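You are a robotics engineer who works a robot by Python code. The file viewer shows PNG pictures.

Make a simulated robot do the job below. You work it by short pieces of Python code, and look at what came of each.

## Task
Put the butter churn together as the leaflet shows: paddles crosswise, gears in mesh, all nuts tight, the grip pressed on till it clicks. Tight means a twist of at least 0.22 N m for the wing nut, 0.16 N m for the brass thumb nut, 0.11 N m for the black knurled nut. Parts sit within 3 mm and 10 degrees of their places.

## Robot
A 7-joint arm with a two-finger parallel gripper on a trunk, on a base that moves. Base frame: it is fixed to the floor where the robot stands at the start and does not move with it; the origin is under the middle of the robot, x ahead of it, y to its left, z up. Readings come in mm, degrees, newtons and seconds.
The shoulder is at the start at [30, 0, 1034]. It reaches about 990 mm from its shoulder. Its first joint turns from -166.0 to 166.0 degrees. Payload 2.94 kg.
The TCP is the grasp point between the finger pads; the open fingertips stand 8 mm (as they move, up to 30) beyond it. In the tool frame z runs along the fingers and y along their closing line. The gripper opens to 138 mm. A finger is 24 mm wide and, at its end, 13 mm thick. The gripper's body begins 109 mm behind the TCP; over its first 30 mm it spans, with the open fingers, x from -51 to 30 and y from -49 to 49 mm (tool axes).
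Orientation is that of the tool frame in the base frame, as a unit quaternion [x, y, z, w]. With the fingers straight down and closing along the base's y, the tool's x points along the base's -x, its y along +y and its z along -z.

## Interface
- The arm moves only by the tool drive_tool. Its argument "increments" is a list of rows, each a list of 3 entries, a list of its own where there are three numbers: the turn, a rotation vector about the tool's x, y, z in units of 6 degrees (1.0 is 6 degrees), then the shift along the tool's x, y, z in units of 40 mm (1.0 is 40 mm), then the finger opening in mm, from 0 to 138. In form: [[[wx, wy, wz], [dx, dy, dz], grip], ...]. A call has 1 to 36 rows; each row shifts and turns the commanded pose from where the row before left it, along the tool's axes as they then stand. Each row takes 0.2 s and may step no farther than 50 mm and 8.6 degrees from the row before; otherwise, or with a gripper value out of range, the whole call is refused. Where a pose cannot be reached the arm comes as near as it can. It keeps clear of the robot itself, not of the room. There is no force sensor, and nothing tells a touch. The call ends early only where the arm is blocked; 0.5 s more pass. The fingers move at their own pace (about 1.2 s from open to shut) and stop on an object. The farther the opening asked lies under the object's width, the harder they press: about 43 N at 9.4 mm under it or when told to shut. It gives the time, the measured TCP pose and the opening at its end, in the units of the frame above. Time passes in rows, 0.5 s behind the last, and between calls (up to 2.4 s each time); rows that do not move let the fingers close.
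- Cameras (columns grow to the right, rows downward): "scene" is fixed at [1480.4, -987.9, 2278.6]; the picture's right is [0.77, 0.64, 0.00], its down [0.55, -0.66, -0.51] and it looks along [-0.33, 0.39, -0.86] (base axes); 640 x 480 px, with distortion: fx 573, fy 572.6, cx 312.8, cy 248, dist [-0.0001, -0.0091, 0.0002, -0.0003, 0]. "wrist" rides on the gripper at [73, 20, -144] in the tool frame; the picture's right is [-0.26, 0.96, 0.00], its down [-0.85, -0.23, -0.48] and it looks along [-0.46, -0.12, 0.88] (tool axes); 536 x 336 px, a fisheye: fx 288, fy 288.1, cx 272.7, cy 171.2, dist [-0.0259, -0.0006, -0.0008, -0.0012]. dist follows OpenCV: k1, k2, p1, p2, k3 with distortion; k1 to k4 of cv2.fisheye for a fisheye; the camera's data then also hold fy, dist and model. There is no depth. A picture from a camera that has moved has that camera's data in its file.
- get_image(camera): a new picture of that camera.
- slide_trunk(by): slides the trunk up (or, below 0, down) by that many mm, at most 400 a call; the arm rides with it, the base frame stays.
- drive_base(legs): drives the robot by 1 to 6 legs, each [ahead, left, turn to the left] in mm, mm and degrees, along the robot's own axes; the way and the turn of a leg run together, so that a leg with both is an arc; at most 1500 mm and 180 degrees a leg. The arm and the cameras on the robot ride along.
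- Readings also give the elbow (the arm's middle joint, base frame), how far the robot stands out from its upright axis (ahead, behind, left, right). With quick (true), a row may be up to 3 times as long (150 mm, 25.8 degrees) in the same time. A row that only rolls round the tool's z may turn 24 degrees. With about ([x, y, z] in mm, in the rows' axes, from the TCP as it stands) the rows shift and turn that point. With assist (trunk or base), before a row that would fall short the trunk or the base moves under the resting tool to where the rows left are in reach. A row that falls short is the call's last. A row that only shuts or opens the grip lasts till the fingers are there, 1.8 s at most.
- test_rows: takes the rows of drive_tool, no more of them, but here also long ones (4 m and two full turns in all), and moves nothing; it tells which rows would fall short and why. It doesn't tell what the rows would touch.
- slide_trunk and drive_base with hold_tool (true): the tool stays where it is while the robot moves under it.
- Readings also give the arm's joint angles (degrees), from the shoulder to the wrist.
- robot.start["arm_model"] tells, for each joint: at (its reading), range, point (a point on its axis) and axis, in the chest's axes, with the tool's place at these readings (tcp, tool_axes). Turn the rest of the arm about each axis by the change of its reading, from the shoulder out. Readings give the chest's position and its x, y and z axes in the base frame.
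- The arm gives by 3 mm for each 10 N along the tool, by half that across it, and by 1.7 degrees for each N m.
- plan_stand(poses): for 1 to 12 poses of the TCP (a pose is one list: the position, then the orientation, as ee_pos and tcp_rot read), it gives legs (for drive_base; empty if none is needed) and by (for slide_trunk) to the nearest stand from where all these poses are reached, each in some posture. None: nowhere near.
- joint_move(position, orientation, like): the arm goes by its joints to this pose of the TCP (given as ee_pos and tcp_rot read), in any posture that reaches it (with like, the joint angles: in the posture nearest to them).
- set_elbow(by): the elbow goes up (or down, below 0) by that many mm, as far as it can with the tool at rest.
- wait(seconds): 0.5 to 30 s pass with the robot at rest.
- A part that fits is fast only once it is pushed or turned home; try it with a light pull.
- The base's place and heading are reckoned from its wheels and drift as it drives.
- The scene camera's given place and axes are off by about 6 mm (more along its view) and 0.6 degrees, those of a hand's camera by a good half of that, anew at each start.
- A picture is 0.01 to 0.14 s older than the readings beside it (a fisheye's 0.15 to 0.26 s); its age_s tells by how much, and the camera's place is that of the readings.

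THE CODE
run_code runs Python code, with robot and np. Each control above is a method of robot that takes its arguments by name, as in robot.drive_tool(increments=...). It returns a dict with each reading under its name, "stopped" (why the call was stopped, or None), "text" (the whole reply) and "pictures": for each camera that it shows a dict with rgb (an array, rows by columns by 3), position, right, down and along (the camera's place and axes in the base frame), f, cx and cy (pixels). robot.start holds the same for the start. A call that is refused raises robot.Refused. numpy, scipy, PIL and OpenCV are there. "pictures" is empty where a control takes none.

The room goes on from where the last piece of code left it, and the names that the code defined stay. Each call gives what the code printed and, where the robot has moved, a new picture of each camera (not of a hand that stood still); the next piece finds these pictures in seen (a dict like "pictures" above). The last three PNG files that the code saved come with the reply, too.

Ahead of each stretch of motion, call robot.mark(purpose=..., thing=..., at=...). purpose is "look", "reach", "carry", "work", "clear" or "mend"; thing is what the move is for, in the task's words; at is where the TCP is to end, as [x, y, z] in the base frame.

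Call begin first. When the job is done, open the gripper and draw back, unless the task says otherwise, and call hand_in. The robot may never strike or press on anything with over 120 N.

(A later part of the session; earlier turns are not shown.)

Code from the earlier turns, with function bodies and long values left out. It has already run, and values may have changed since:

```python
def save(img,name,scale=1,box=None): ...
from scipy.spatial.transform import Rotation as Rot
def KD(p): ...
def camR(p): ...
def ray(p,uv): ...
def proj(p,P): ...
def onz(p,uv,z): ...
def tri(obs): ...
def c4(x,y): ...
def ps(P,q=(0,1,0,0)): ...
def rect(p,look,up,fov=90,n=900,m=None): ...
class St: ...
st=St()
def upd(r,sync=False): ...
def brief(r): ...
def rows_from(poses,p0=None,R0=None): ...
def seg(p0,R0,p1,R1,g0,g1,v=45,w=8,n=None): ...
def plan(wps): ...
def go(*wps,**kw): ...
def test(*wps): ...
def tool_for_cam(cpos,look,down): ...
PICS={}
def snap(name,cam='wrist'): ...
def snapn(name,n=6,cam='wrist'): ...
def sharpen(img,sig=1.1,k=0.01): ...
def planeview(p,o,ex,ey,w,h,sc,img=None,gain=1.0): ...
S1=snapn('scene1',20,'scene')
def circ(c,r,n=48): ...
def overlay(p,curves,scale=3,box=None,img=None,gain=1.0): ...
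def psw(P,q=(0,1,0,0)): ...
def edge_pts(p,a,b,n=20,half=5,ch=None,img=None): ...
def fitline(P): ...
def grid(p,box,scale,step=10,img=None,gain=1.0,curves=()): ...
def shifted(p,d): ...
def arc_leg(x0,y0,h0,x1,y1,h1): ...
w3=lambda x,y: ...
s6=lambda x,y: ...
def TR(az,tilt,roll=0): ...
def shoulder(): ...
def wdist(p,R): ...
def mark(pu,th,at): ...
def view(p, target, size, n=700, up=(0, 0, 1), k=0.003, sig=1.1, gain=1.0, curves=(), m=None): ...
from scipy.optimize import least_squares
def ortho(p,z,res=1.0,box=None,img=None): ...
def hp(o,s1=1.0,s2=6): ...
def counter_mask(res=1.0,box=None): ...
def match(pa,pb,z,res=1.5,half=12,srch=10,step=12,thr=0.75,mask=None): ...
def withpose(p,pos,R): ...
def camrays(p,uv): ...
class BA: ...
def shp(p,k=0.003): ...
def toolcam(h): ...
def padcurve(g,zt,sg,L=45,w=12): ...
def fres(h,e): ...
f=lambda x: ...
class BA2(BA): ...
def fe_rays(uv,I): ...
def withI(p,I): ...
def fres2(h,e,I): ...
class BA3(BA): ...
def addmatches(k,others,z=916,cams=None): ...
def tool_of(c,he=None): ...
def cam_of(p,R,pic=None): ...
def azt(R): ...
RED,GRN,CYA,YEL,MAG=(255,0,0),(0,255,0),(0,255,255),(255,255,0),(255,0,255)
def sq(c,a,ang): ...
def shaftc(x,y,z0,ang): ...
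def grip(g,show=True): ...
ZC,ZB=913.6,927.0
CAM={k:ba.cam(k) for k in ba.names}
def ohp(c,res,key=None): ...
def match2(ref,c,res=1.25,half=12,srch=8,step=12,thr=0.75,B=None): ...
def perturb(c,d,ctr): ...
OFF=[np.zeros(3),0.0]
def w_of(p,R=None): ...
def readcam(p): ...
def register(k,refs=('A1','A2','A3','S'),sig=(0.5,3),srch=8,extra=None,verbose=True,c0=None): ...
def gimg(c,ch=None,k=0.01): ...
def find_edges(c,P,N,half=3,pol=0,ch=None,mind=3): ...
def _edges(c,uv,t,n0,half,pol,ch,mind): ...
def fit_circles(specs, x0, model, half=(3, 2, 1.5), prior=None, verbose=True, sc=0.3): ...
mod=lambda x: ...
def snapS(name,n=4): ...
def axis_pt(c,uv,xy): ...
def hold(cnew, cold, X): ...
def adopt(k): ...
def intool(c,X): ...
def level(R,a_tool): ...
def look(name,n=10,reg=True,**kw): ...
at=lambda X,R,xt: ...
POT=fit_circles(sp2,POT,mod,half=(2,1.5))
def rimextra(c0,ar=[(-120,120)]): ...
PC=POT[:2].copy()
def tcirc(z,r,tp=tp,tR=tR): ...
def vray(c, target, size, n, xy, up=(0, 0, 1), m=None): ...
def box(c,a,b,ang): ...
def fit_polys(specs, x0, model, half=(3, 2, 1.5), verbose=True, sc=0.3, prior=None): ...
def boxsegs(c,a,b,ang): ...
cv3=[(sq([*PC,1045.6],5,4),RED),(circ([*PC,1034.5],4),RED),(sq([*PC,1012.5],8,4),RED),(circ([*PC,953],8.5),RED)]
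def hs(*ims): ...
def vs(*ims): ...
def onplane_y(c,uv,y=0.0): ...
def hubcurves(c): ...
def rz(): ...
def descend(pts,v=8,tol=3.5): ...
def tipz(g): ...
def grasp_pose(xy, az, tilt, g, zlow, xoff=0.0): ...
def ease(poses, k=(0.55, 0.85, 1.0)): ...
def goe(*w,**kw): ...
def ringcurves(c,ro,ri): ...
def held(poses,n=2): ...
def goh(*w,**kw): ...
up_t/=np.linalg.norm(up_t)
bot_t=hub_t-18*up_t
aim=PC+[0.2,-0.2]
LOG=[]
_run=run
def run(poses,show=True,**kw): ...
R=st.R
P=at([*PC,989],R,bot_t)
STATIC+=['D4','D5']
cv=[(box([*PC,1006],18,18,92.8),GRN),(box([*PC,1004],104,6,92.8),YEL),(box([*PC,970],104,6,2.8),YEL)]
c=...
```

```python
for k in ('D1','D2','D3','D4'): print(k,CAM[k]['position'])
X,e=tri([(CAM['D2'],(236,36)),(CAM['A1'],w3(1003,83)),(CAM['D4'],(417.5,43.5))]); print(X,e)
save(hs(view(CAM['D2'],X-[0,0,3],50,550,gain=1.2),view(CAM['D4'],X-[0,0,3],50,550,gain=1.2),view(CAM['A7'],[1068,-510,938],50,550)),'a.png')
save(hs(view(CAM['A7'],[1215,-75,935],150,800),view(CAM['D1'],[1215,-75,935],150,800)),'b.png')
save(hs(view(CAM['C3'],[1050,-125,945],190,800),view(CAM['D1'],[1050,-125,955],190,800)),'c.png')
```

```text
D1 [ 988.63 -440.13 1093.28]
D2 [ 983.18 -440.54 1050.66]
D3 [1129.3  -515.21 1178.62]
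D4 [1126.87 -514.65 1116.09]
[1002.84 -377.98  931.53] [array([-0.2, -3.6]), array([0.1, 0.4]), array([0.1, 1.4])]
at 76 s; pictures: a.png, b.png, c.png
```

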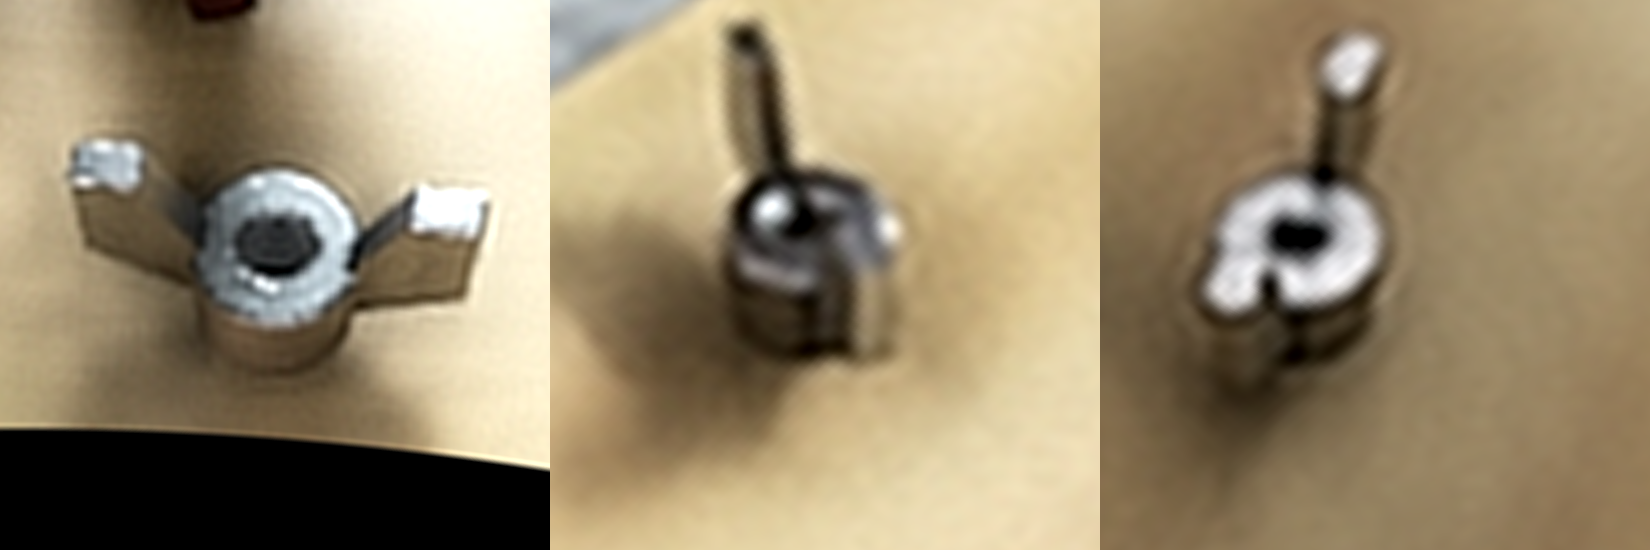

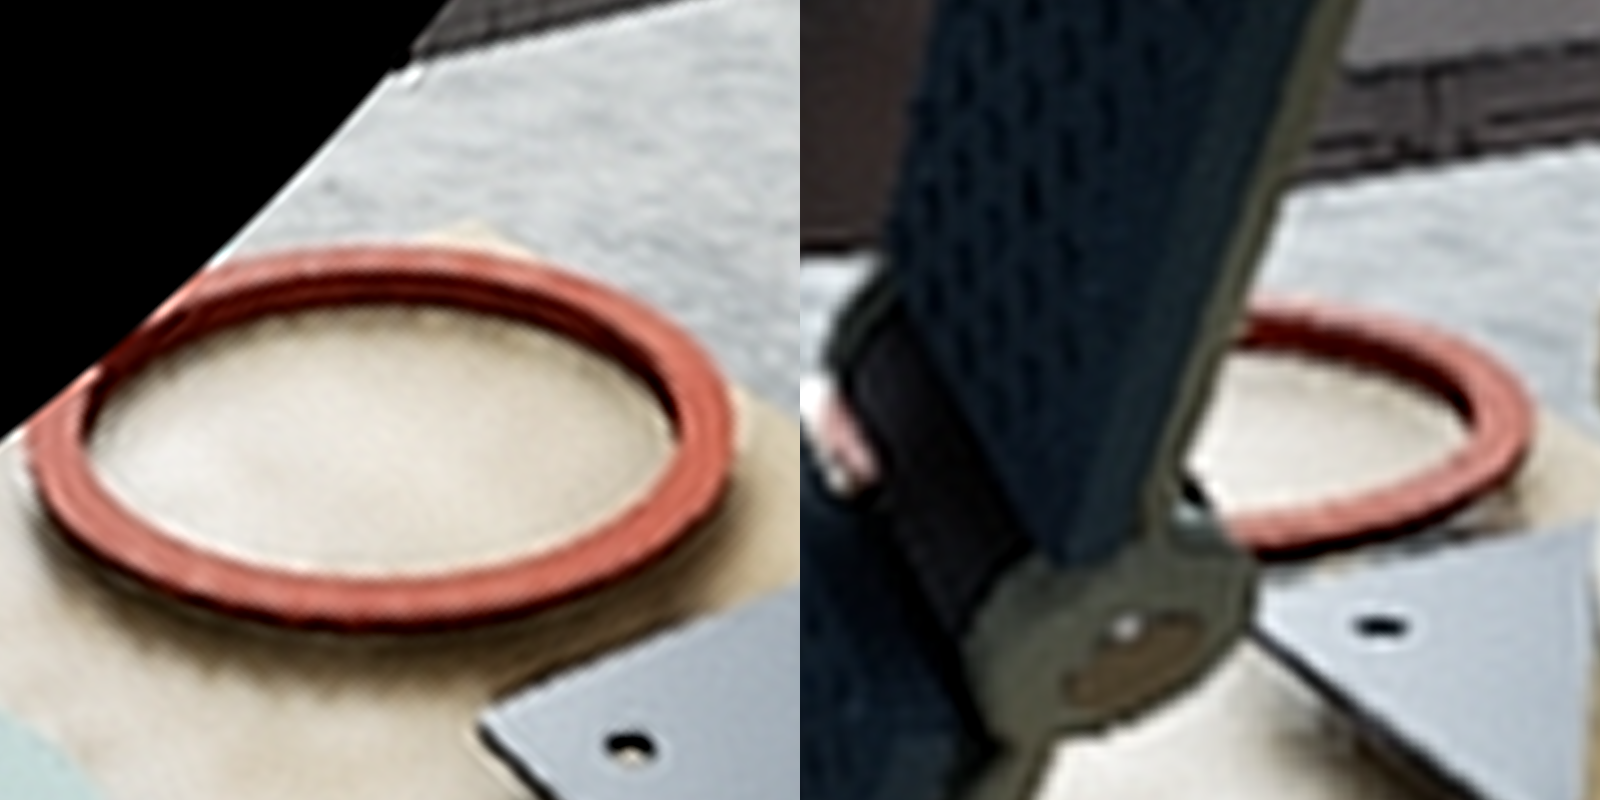

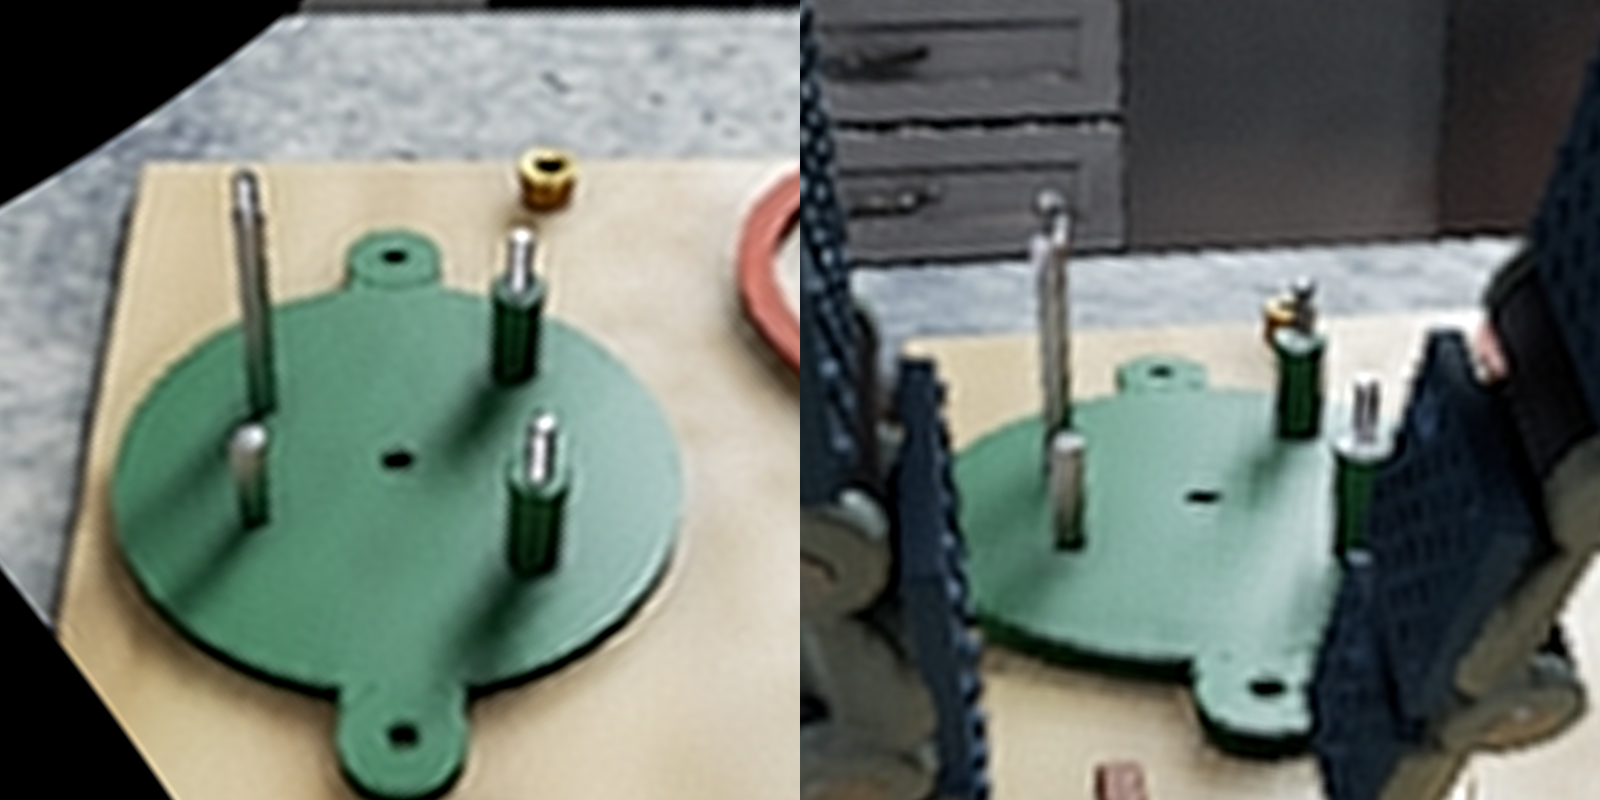

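```python
b=st.last['robot x, y, heading']; h=np.radians(b[2])
P=np.array([b[0]+335*np.cos(h),b[1]+335*np.sin(h),1290]); R=TR(b[2],5)
mark('reach','seal ring',[1215,-20,1000])
w=[dict(p=[1090,-400,1200],g=60,v=45),dict(p=[980,-430,1275],R=TR(85,18),v=48),dict(p=P,R=R,v=48)]
if test(*w):
    go(*w)
    legs=[[-105,0,0]]; x1,y1=b[0]-105*np.cos(h),b[1]-105*np.sin(h)
    legs+= [arc_leg(x1,y1,b[2],175,-760,0),arc_leg(175,-760,0,190,10,0),arc_leg(190,10,0,650,490,-94)]
    print(legs)
    r=upd(robot.drive_base(legs=legs),True); print(r['text'])
```

```text
every row is in reach
t 80.2 pos [614.8, -566.7, 1286.7] err [-2.9 -5.3 -3.3] rot err [ 0.03 -0.19  0.37] gap 60.2 J [-14.2, -17.8, -10.7, 117.8, -3.8, 74.6, 4.3] base [553.2, -890.2, 78.9] stop None
[[-105, 0, 0], [-139.0201882875594, 441.5591458755759, -78.9], [15.0, 770.0, 0.0], [-41.87086480176054, 744.5145297922977, -94.0]]
clock: 99.0
ee_pos: [639.5, 194.5, 1285.8]
tcp_rot: [0.719, 0.694, -0.029, 0.03]
finger_gap: 60.2
joint angles: [-14.1, -17.6, -11.0, 117.6, -3.5, 74.7, 3.9]
elbow: [632.2, 570.0, 1585.3]
trunk travel left (down, up): [-453.0, 1.0]
robot x, y, heading: [652.5, 523.4, -92.0]
stands out: [371.0, 283.0, 283.0, 283.0]
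chest position: [652.7, 524.7, 1233.0]
chest axes: [[-0.0405, -0.9992, -0.0002], [0.9992, -0.0405, 0.0002], [-0.0002, -0.0001, 1.0]]
cut short: leg 2, 4
at 99 s; pictures: scene, wrist
```

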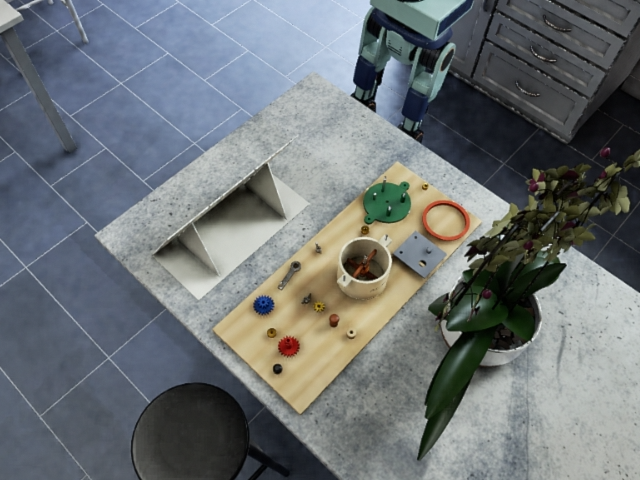

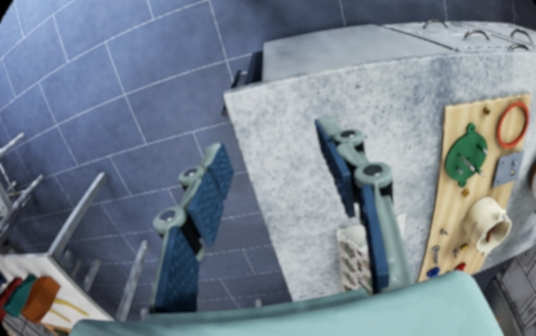

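```python
r=upd(robot.wait(seconds=0.5),True)
c=look('E0',10,refs=('S','fr0','A0','W0'),sig=(1.5,25),srch=30)
def set_off(k):
    c=CAM[k]; o0,o1=OFF[0].copy(),OFF[1]; OFF[0]=np.zeros(3); OFF[1]=0.0
    p0,R0=tool_of(readcam(PICS[k])); p1,R1=tool_of(c)
    OFF[1]=float((R1*R0.inv()).as_rotvec(degrees=True)[2])+0.28; OFF[0]=p1-w_of(p0); OFF[0][2]=0; print('OFF',OFF)
set_off('E0')
for nm,a,b in (('left',(322,77),(490,194)),('left2',(590,262),(636,296)),('front',(100,233),(150,196)),('right',(100,241),(335,474))):
    P=onz(CAM['S'],edge_pts(S1,a,b),ZC); c_,d,e=fitline(P); print(nm,c_,np.degrees(np.arctan2(d[1],d[0])),e)
save(grid(c,(220,0,536,130),5,20,img=shp(c,0.005)),'a.png')
print(c['position'])
print('floor line',onz(c,[(264,42),(330,31),(380,25)],0))
```

```text
E0 n 1292 med px 0.13 tool [ 639.41  191.43 1286.12] [-90.74   4.98   0.27] d [-0.18 -0.13  1.12  0.94 -2.58  0.7 ] sd [0.03 0.03 0.01 0.25 0.17 0.27] vs cmd [-0.39 -3.27  0.22]
OFF [array([14.55,  9.82,  0.  ]), 1.3976307165098116]
left [951.47 120.26] -2.4662164920719234 0.6543600852827729
left2 [1647.87   88.61] -2.550939396761632 0.2238308025431825
front [ 502.63 -642.11] -92.50663463815607 0.34851906108053654
right [ 992.54 -770.22] -2.6616247762367804 1.4334867201882262
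[ 660.23  276.65 1424.04]
floor line [[ 602.76   99.7     0.  ]
 [ 930.37   75.26    0.  ]
 [1197.25   60.68    0.  ]]
at 99 s; pictures: scene, wrist, a.png
```

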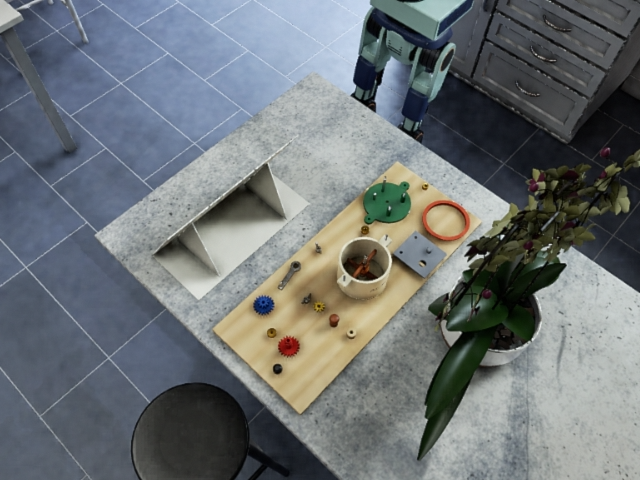

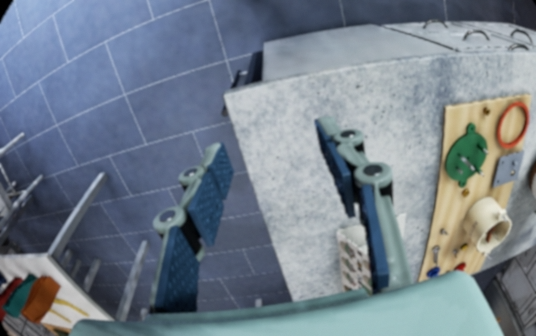

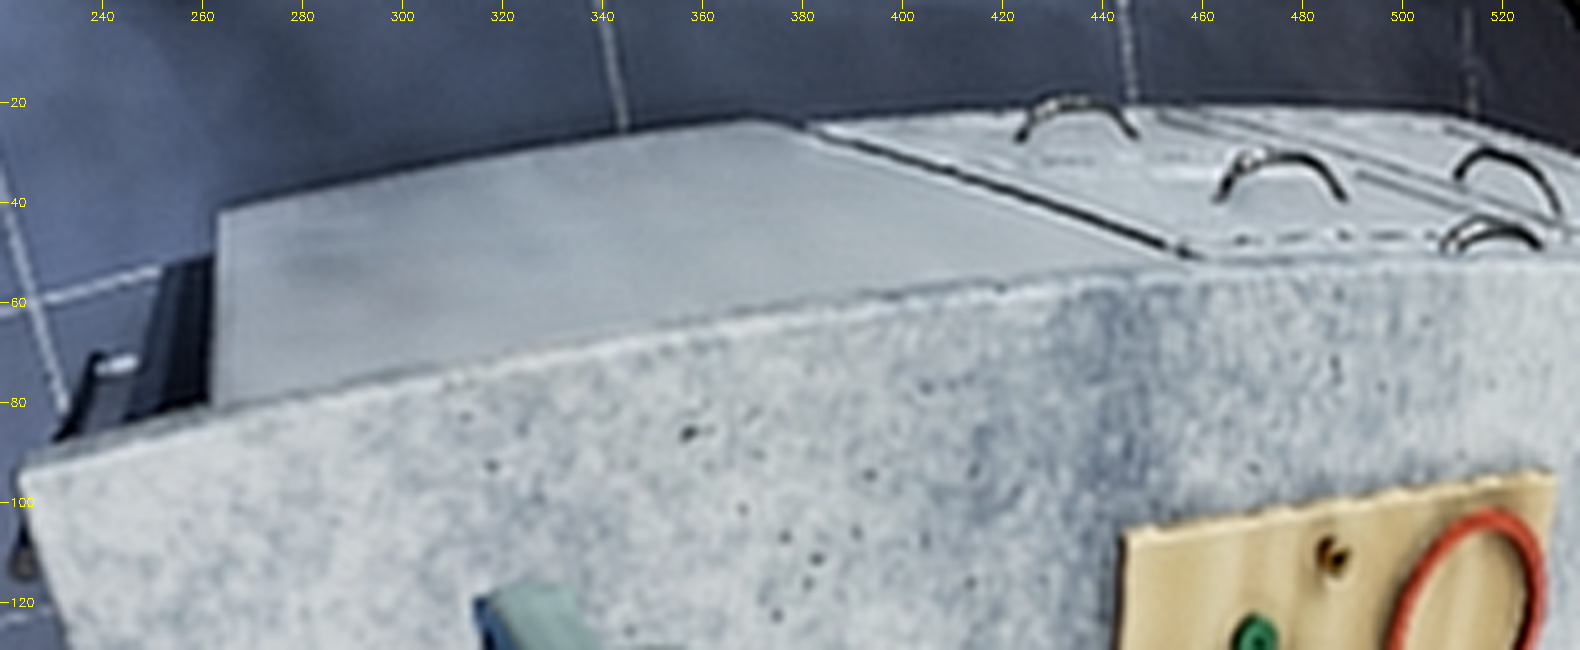

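```python
def base_w():
    b=st.last['robot x, y, heading']; q=w_of([b[0],b[1],0]); return q[0],q[1],b[2]+OFF[1]
def shoulder():
    r=st.last; return w_of(np.array(r['chest position'])+30*np.array(r['chest axes'][0]))
b=base_w(); print(b)
leg=arc_leg(*b,1110,378,b[2]); print(leg)
r=upd(robot.drive_base(legs=[leg]),True); print(r['text'])
r=upd(robot.wait(seconds=0.5),True)
c=look('E1',10,refs=('S','E0','A0','A1','C7'),sig=(1.0,12),srch=16); set_off('E1'); print(base_w(),shoulder())
save(grid(c,(0,0,536,336),3,20,img=shp(c,0.005)),'a.png')
```

```text
(np.float64(645.5032773853522), np.float64(521.0619717556909), -90.60236928349019)
[138.17074938584273, 465.97508205539253, 0.0]
clock: 104.2
ee_pos: [1080.2, 32.8, 1285.2]
tcp_rot: [0.724, 0.688, -0.03, 0.032]
finger_gap: 60.2
joint angles: [-14.1, -17.6, -11.0, 117.6, -3.5, 74.7, 3.9]
elbow: [1075.2, 405.0, 1587.2]
trunk travel left (down, up): [-453.0, 1.0]
robot x, y, heading: [1099.4, 366.4, -93.3]
stands out: [371.0, 283.0, 283.0, 283.0]
chest position: [1100.9, 363.1, 1231.5]
chest axes: [[-0.059, -0.9983, 0.0], [0.9983, -0.059, -0.0002], [0.0002, 0.0, 1.0]]
E1 n 2326 med px 0.16 tool [1079.65   41.36 1286.21] [-91.84   4.99   0.27] d [-0.02 -0.11 -0.33 -5.09  2.7  -0.86] sd [0.01 0.01 0.01 0.12 0.1  0.09] vs cmd [-5.19  0.23  1.01]
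OFF [array([ 9.12, 12.45,  0.  ]), 1.3491806754805964]
(np.float64(1091.392119062319), np.float64(377.5992936966007), -91.9508193245194) [1091.7   344.45 1231.5 ]
at 105 s; pictures: scene, wrist, a.png
```

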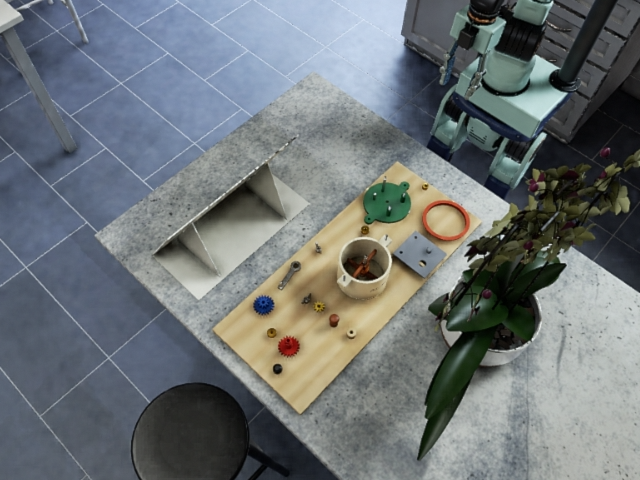

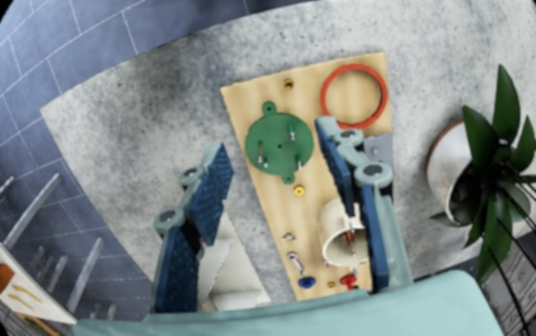

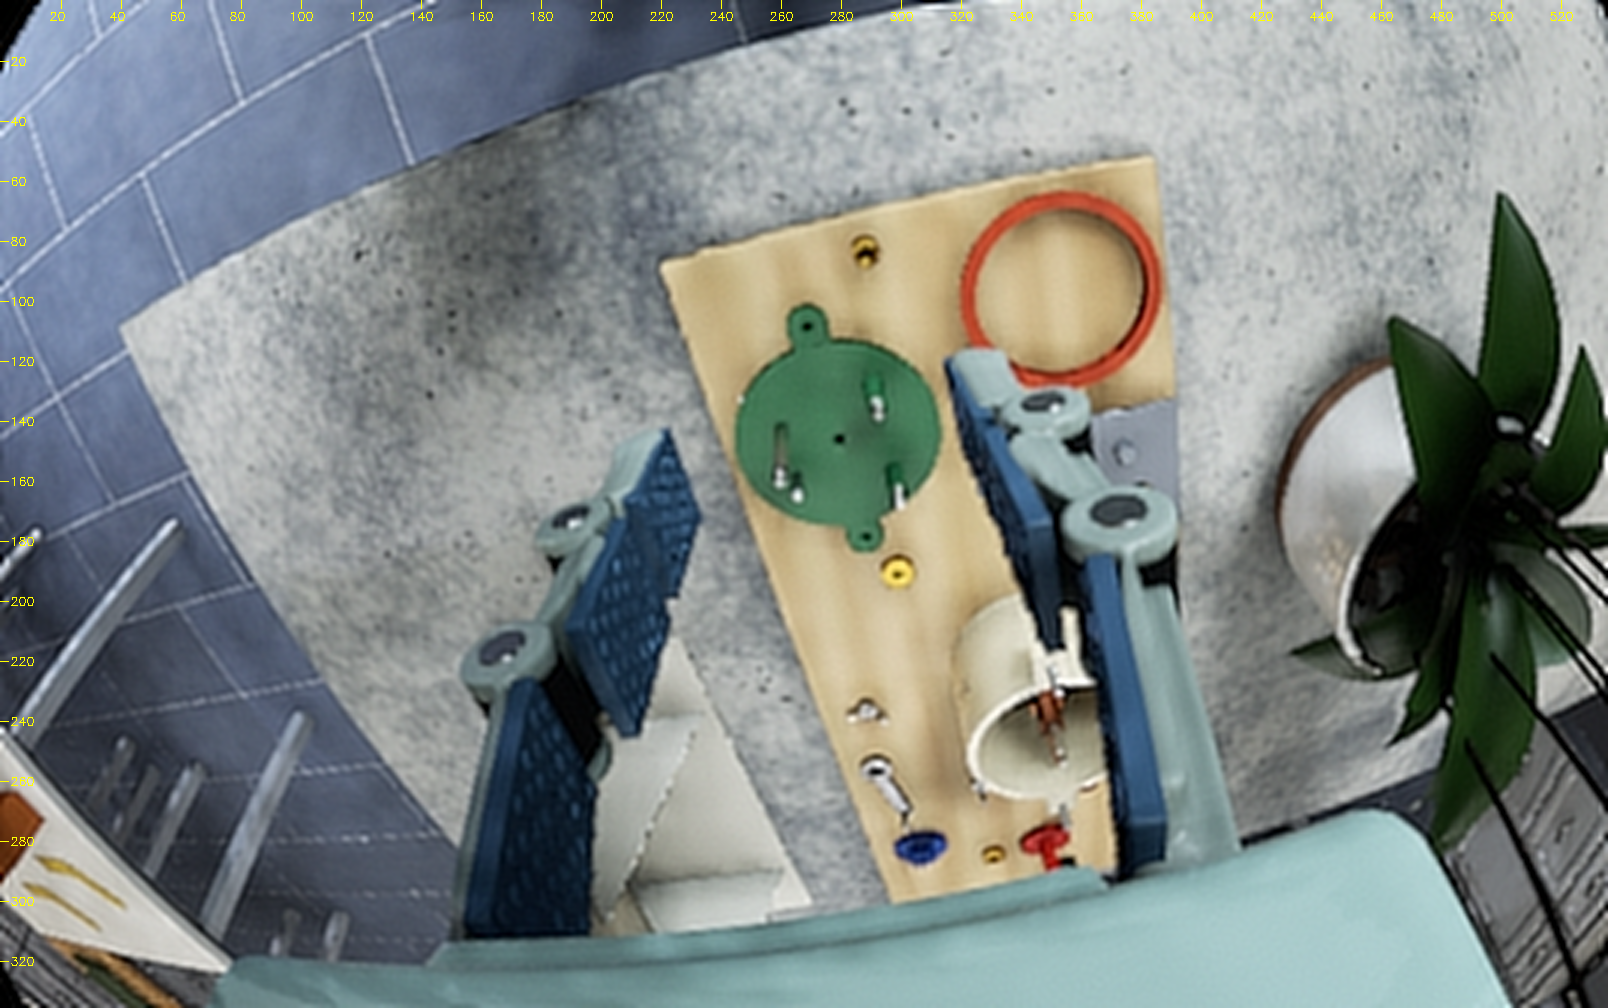

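```python
REDCH=(1,-1,0)
print(onz(CAM['E1'],w3(1061,290),936))
mods=lambda x:[((x[0],x[1],x[2]),x[3]),((x[0],x[1],x[2]),x[4])]
sps=[]
for k in ('E1','A7','C3','A1','S','A6'):
    sps+=[(CAM[k],0,[(-80,80)],1,REDCH),(CAM[k],1,[(-180,-100),(100,180)],-1,REDCH)]
SE=fit_circles(sps,[1213,-72,936,55,66],mods,half=(4,3,2))
cv=[(circ(SE[:3],SE[3]),GRN),(circ(SE[:3],SE[4]),GRN),(circ([SE[0],SE[1],ZB],SE[3]),CYA)]
save(hs(view(CAM['E1'],SE[:3],150,550,curves=cv),view(CAM['A7'],SE[:3],150,550,curves=cv),view(CAM['C3'],SE[:3],150,550,curves=cv)),'a.png')
# studs
ST=[]
for o in ([('A3',w3(1262,133)),('A2',w3(1186,296)),('D4',(249,117.5)),('A7',(142.5,212))],[('A7',(411.5,172.5)),('A2',w3(1507,424)),('D4',(290,252.5)),('C3',(367,168))]):
    X,e=tri([(CAM[k],uv) for k,uv in o]); print(X,e); ST.append(X)
cv=[(circ([X[0],X[1],z],3),GRN) for X in ST for z in (X[2],1025)]
save(vs(hs(*[view(CAM[k],ST[0]-[0,0,12],45,400,curves=cv) for k in ('A3','D4','A7','C3')]),hs(*[view(CAM[k],ST[1]-[0,0,12],45,400,curves=cv) for k in ('A2','D4','A7','C3')])),'b.png')
```

```text
[1208.71  -72.29  936.  ]
fit [1209.95  -75.65  936.26   55.78   65.68] n 387 med res 0.10
[1138.9  -445.77 1049.12] [array([ 1.2, -0.1]), array([-1.3, -0.2]), array([1. , 1.1]), array([ 0.1, -0. ])]
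[1147.04 -285.24 1049.16] [array([3.2, 1.8]), array([0.8, 2. ]), array([-1.3,  0.5]), array([-2.3, -5.7])]
at 105 s; pictures: a.png, b.png
```

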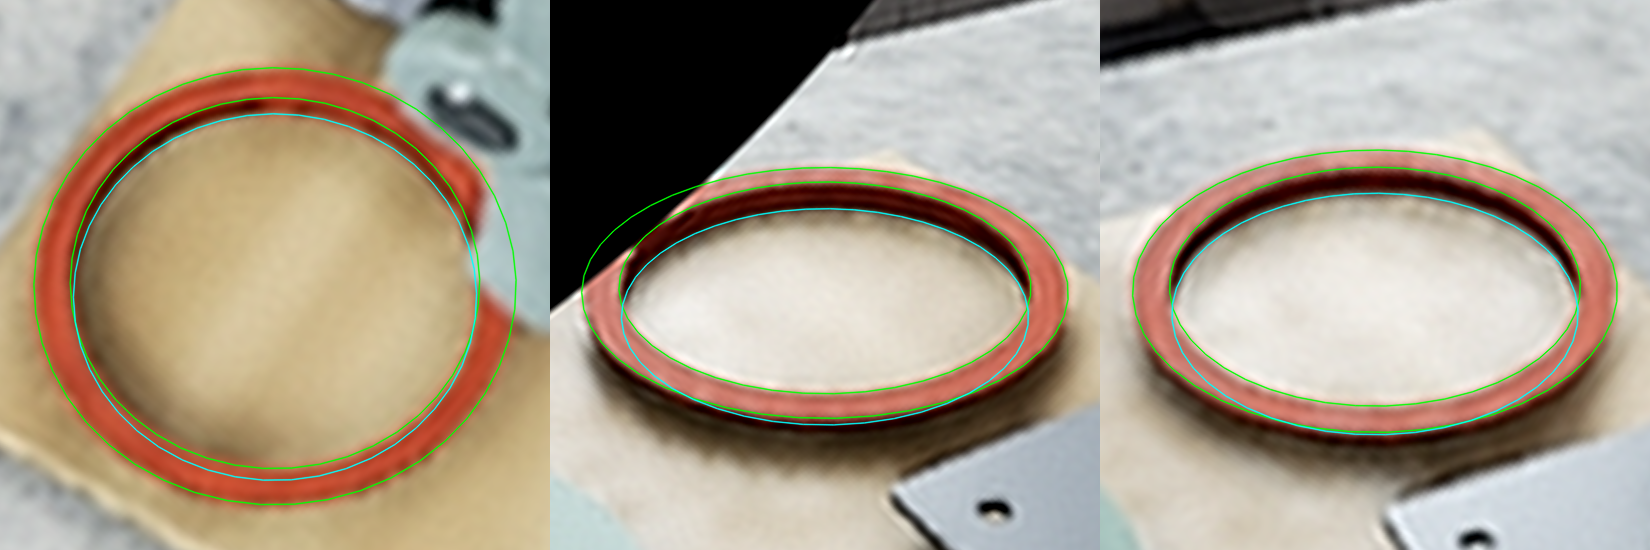

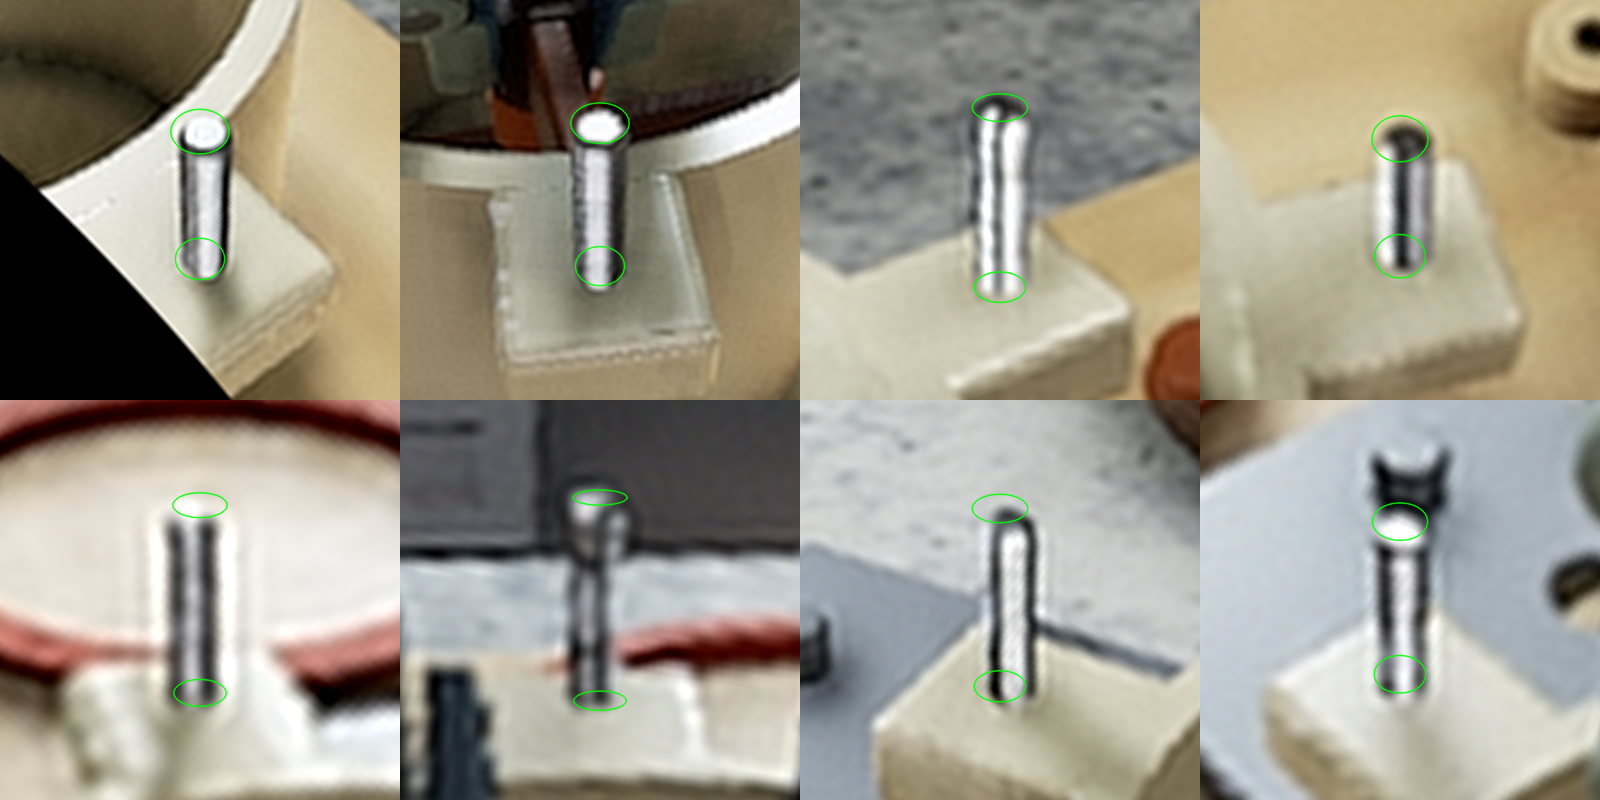

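```python
REFS=('S','A1','A2','C7','D3','E0','E1')
_look=look
def look(name,n=10,reg=True,**kw):
    kw.setdefault('refs',REFS); return _look(name,n,reg,**kw)
def uv2(a): return np.array([np.cos(np.radians(a)),np.sin(np.radians(a))])
adopt('E1')
al=125; gxy=SE[:2]+60.2*uv2(al); R=TR(al+90-360,0); P=np.array([*gxy,930.5+30])
mark('reach','seal ring',P)
w=[dict(p=P+[-10,8,120],R=R,g=30,v=45),dict(p=P+[0,0,45],v=38),dict(p=P+[0,0,24],v=21)]
if test(*w):
    goh(*w); c=look('F1',8); STATIC+=['E0','E1','F1']
    cv=[(circ(SE[:3],SE[3]),GRN),(circ(SE[:3],SE[4]),GRN),(circ([SE[0],SE[1],ZB],SE[3]),CYA)]
    save(view(c,[*gxy,936],170,1000,curves=cv),'a.png')
```

```text
every row is in reach
t 107.5 pos [1174.6, -35.5, 983.6] err [-0.8 -9.2 -0.9] rot err [ 0.07  0.14 -1.03] gap 30.1 J [-17.6, 24.4, -2.9, 127.2, 2.3, 28.4, 65.6] base [1099.6, 366.3, -93.3] stop None
F1 n 335 med px 0.20 tool [1173.93  -25.5   982.86] [-144.85    0.09   -0.14] d [ 0.17  0.02 -0.23  1.04 -2.05 -0.15] sd [0.17 0.08 0.03 0.12 0.32 0.18] vs cmd [ -2.5  -12.36  -1.64]
at 107 s; pictures: scene, wrist, a.png
```

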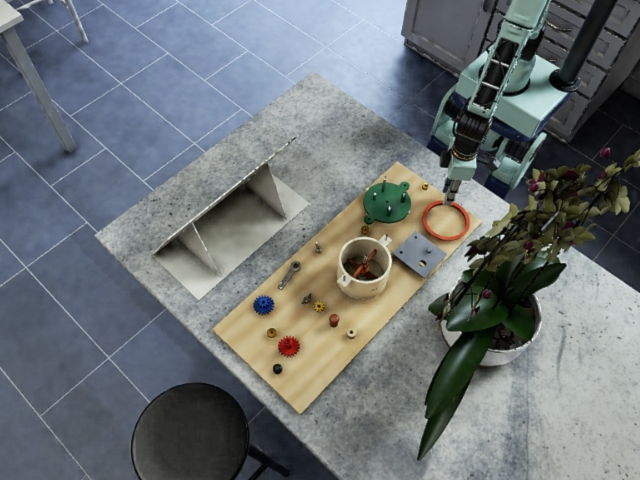

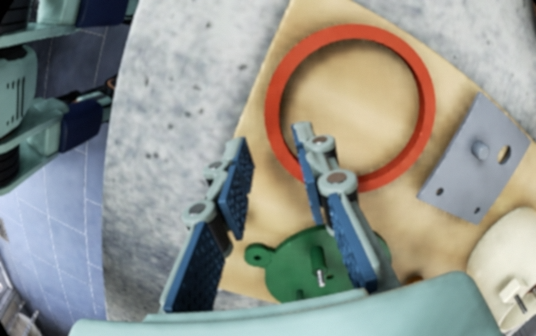

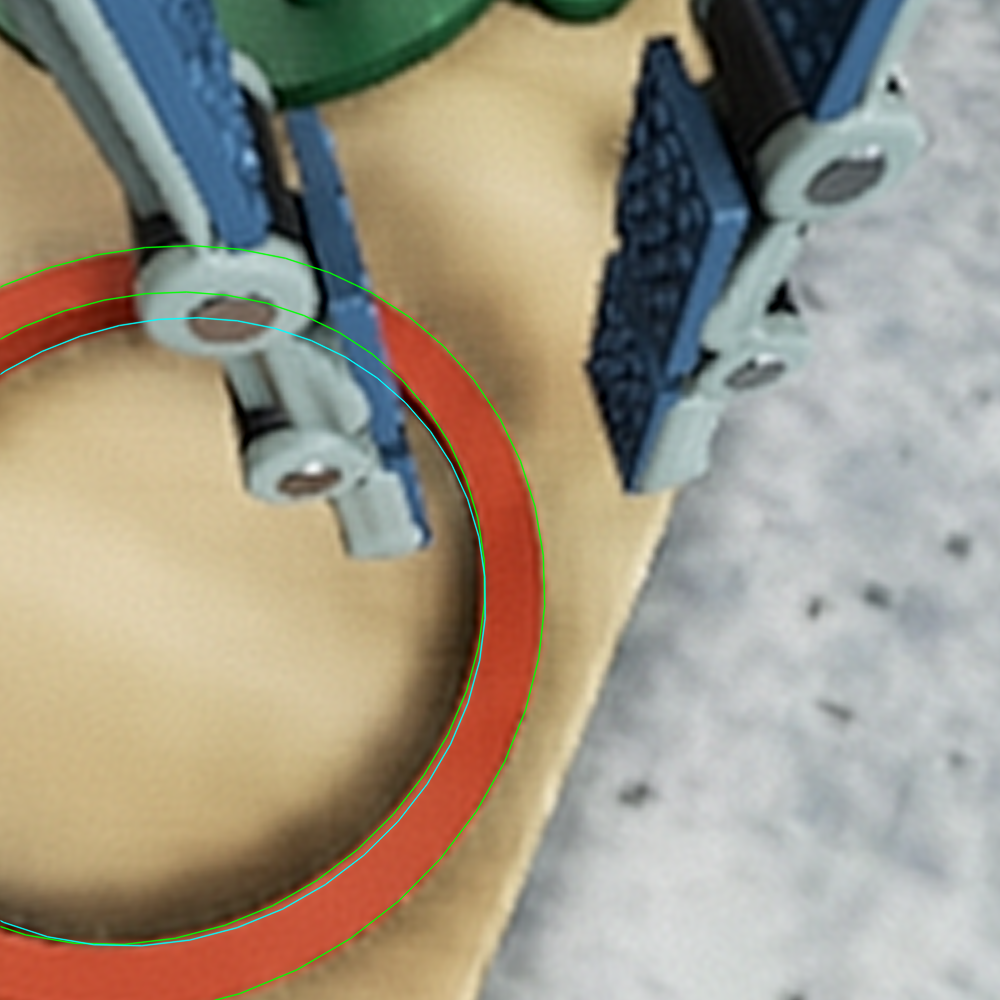

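```python
_register=register
def register(k,**kw):
    v=kw.pop('verbose',True); p=PICS[k]; cmd=p.pop('cmd',None); c=_register(k,verbose=v,**kw)
    if cmd is not None:
        p['cmd']=cmd
        if v: print('   true - cmd',tool_of(c)[0]-cmd[0],(tool_of(c)[1]*cmd[1].inv()).as_rotvec(degrees=True))
    return c
def brief(r):
    p,R=w_of(st.mp,st.mR); e=(R*st.R.inv()).as_rotvec(degrees=True)
    print('t',r['clock'],'pos',np.round(p,1),'err',np.round(p-st.p,1),'rot err',np.round(e,2),'gap',r['finger_gap'],'J',r['joint angles'],'stop',r['stopped'])
adopt('F1')
run(plan([dict(p=P,R=R,g=24,v=12)]),False); run([(st.p,st.R,0)]*2)
c=look('F2',8); STATIC.append('F2')
SE2=fit_circles([(c,0,[(-180,180)],1,REDCH),(c,1,[(-180,180)],-1,REDCH)],SE[:2],lambda x:mods([x[0],x[1],*SE[2:]]),half=(4,3,2))
cv=[(circ([*SE2,SE[2]],SE[3]),GRN),(circ([*SE2,SE[2]],SE[4]),GRN)]
save(view(c,[*SE2,936],190,1000,curves=cv),'a.png')
```

```text
t 109.1 pos [1178.   -25.5  962.6] err [2.6 0.9 2.1] rot err [ 0.11  0.04 -0.19] gap 11.1 J [-17.8, 28.0, -2.8, 126.7, 2.8, 25.5, 66.0] stop None
F2 n 305 med px 0.21 tool [1176.15  -28.18  962.13] [-145.36    0.05   -0.09] d [-0.12  0.03 -0.3  -0.2  -2.47  0.33] sd [0.18 0.08 0.04 0.14 0.27 0.19] vs cmd 
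   true - cmd [ 0.73 -1.85  1.63] [ 0.05  0.1  -0.36]
fit [1210.09  -78.11] n 115 med res 0.29
at 109 s; pictures: scene, wrist, a.png
```

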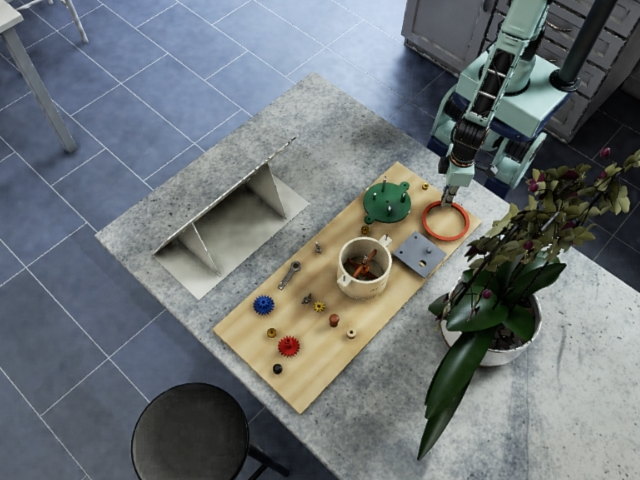

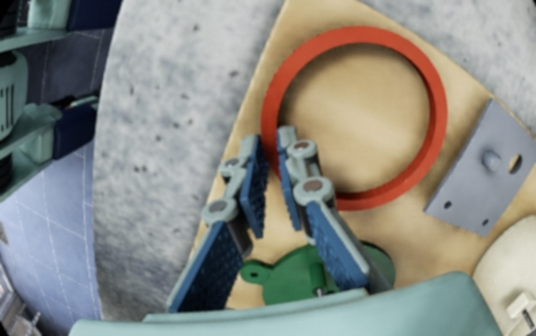

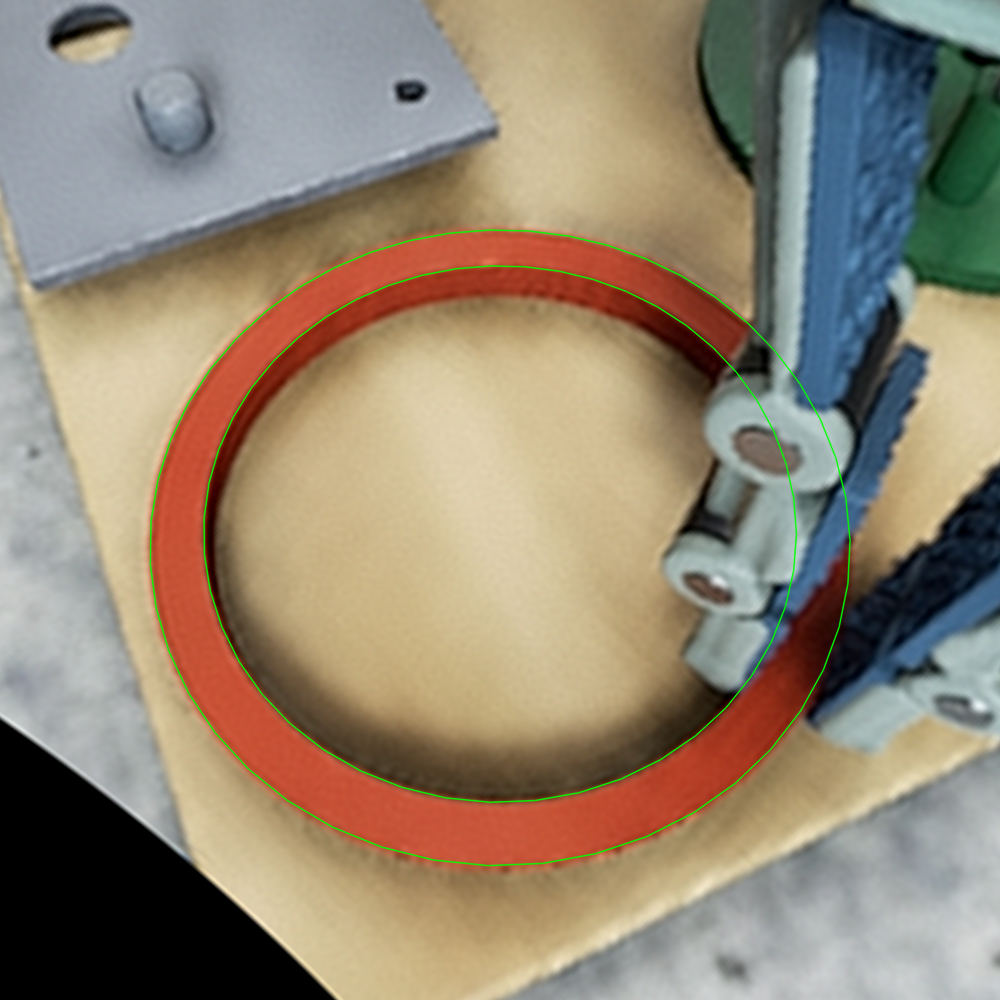

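```python
def settle(t=0.6):
    upd(robot.wait(seconds=t))
F2=CAM['F2']; tp,tR=tool_of(F2)
top_t=intool(F2,[*SE2,936.3]); up_t=tR.inv().apply([0,0,1.]); print(top_t,up_t)
adopt('F2'); R=level(TR(-145,0),up_t)
mark('carry','seal ring',at([*PC,1029],R,top_t))
w=[dict(p=st.p+[0,0,25],v=15),dict(p=st.p+[-12,-50,125],v=42),dict(p=at([1148,-335,1072],R,top_t),R=R,v=42),dict(p=at([*PC,1066],R,top_t),v=20),dict(p=at([*PC,1044],R,top_t),v=11)]
print(wdist(w[-2]['p'],R))
def sealfit(c):
    tp,tR=tool_of(c); C0=tp+tR.apply(top_t); n0=tR.apply(up_t)
    x=np.r_[C0,n0[:2]]
    for hf in (4,2.5,1.5):
        def pts(x,r,a):
            Q=Rot.from_rotvec([-x[4],x[3],0]); N=Q.apply(np.c_[np.cos(a),np.sin(a),0*a]); return x[:3]+r*N,N
        a=np.radians(np.arange(0,360,4.)); obs=[]
        for r_,pol in((SE[3],1),(SE[4]+0.3,-1)):
            P_,N=pts(x,r_,a); a0=np.arctan2(*(c['position']-x[:3])[[1,0]]); e,n,ok=find_edges(c,P_,N,hf,pol,REDCH,6)
            if pol==1: ok&=np.cos(a-a0)>0.2
            obs.append((r_,a[ok],e[ok],n[ok]))
        g=tp+tR.apply([0,0,25.8])
        f=lambda x:np.concatenate([((proj(c,pts(x,r_,a_)[0])-e)*n).sum(1) for r_,a_,e,n in obs]+[[(x[2]-(g[0]-x[0])*x[3]-(g[1]-x[1])*x[4]-g[2])/0.3]])
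        r=least_squares(f,x,loss='cauchy',f_scale=0.3); x=r.x
    print('ring centre',x[:3],'tilt deg',np.degrees(x[3:]),'expected',C0,'res',np.median(np.abs(r.fun)))
    return x,[(pts(x,r_,np.linspace(0,6.283,60))[0],GRN) for r_ in SE[3:]]
if test(*w):
    go(*w); settle(); c=look('F3',8); STATIC.append('F3')
    x,cv=sealfit(c)
    save(view(c,[*PC,1030],200,1000,curves=cv+[(circ(POT[:3],POT[3]),CYA),(circ(POT[:3],POT[4]),CYA)]),'a.png')
```

```text
[-0.43 60.41 25.73] [-0. -0. -1.]
674.8324227747764
every row is in reach
t 112.5 pos [1110.9 -313.4 1069.1] err [ 2.6  3.5 -0.7] rot err [0.03 0.05 0.32] gap 11.1 J [-6.1, 54.9, -5.1, 52.5, 4.3, 72.8, 54.5] stop None
F3 n 2117 med px 0.16 tool [1108.16 -315.64 1069.36] [-144.86    0.14    0.01] d [-0.02  0.03 -0.24 -1.99 -1.12 -0.68] sd [0.02 0.01 0.01 0.07 0.1  0.07] vs cmd 
   true - cmd [-0.15  1.28 -0.47] [-0.14  0.02  0.14]
ring centre [1142.17 -365.16 1043.82] tilt deg [-0.47  0.02] expected [1142.53 -365.33 1043.64] res 0.11011531691584404
at 113 s; pictures: scene, wrist, a.png
```

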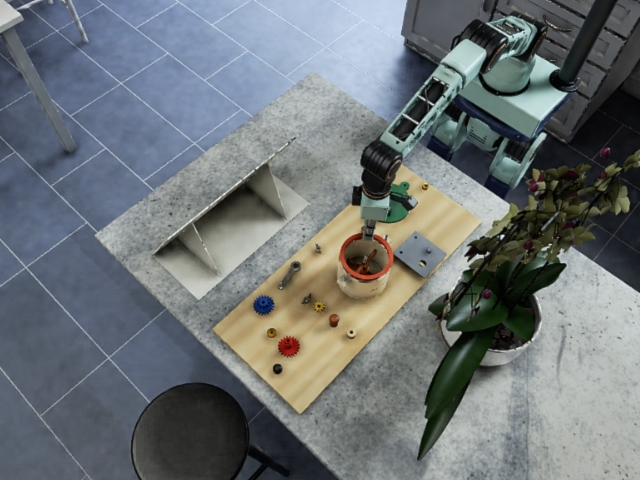

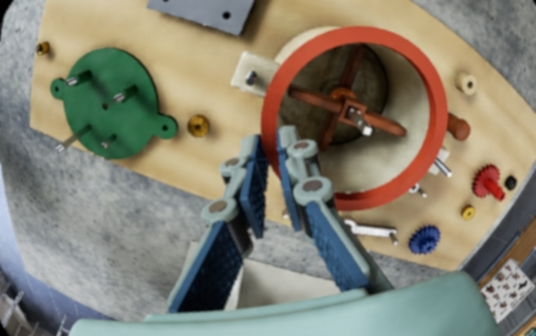

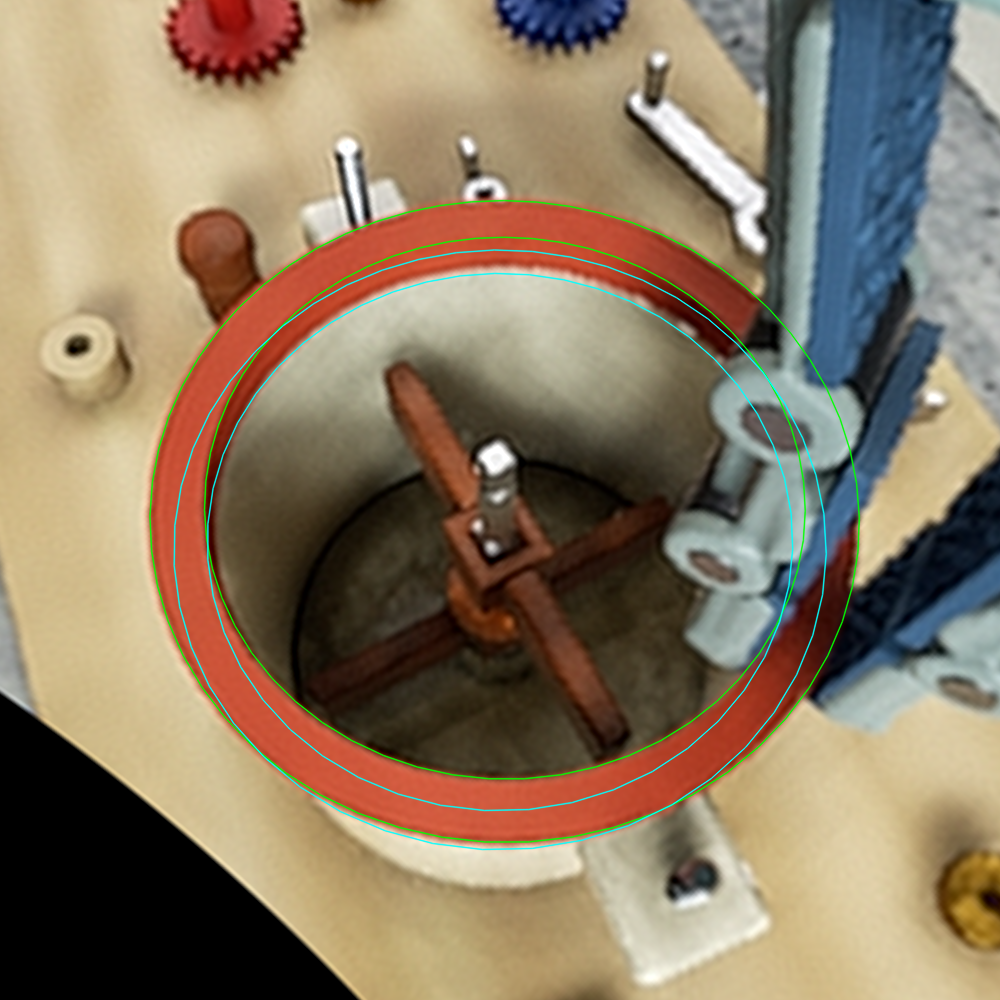

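```python
adopt('F3'); R=st.R; top_t=intool(CAM['F3'],x[:3])
go(dict(p=at([*PC,1038],R,top_t),v=6),dict(p=at([*PC,1029.2],R,top_t),v=4.5),show=False); settle(0.5)
c=look('F4',8); STATIC.append('F4')
x,cv=sealfit(c)
save(view(c,[*PC,1030],200,1000,curves=cv+[(circ(POT[:3],POT[4]),CYA)]),'a.png')
```

```text
F4 n 1920 med px 0.16 tool [1108.16 -317.24 1054.37] [-144.86    0.15    0.02] d [-0.23  0.1  -0.37 -2.69 -0.53  0.21] sd [0.02 0.01 0.01 0.08 0.11 0.08] vs cmd 
   true - cmd [-0.4  -0.12 -0.36] [-0.02  0.    0.01]
ring centre [1142.17 -366.78 1028.83] tilt deg [-0.45  0.02] expected [1142.17 -366.76 1028.85] res 0.17498125063701625
at 115 s; pictures: scene, wrist, a.png
```

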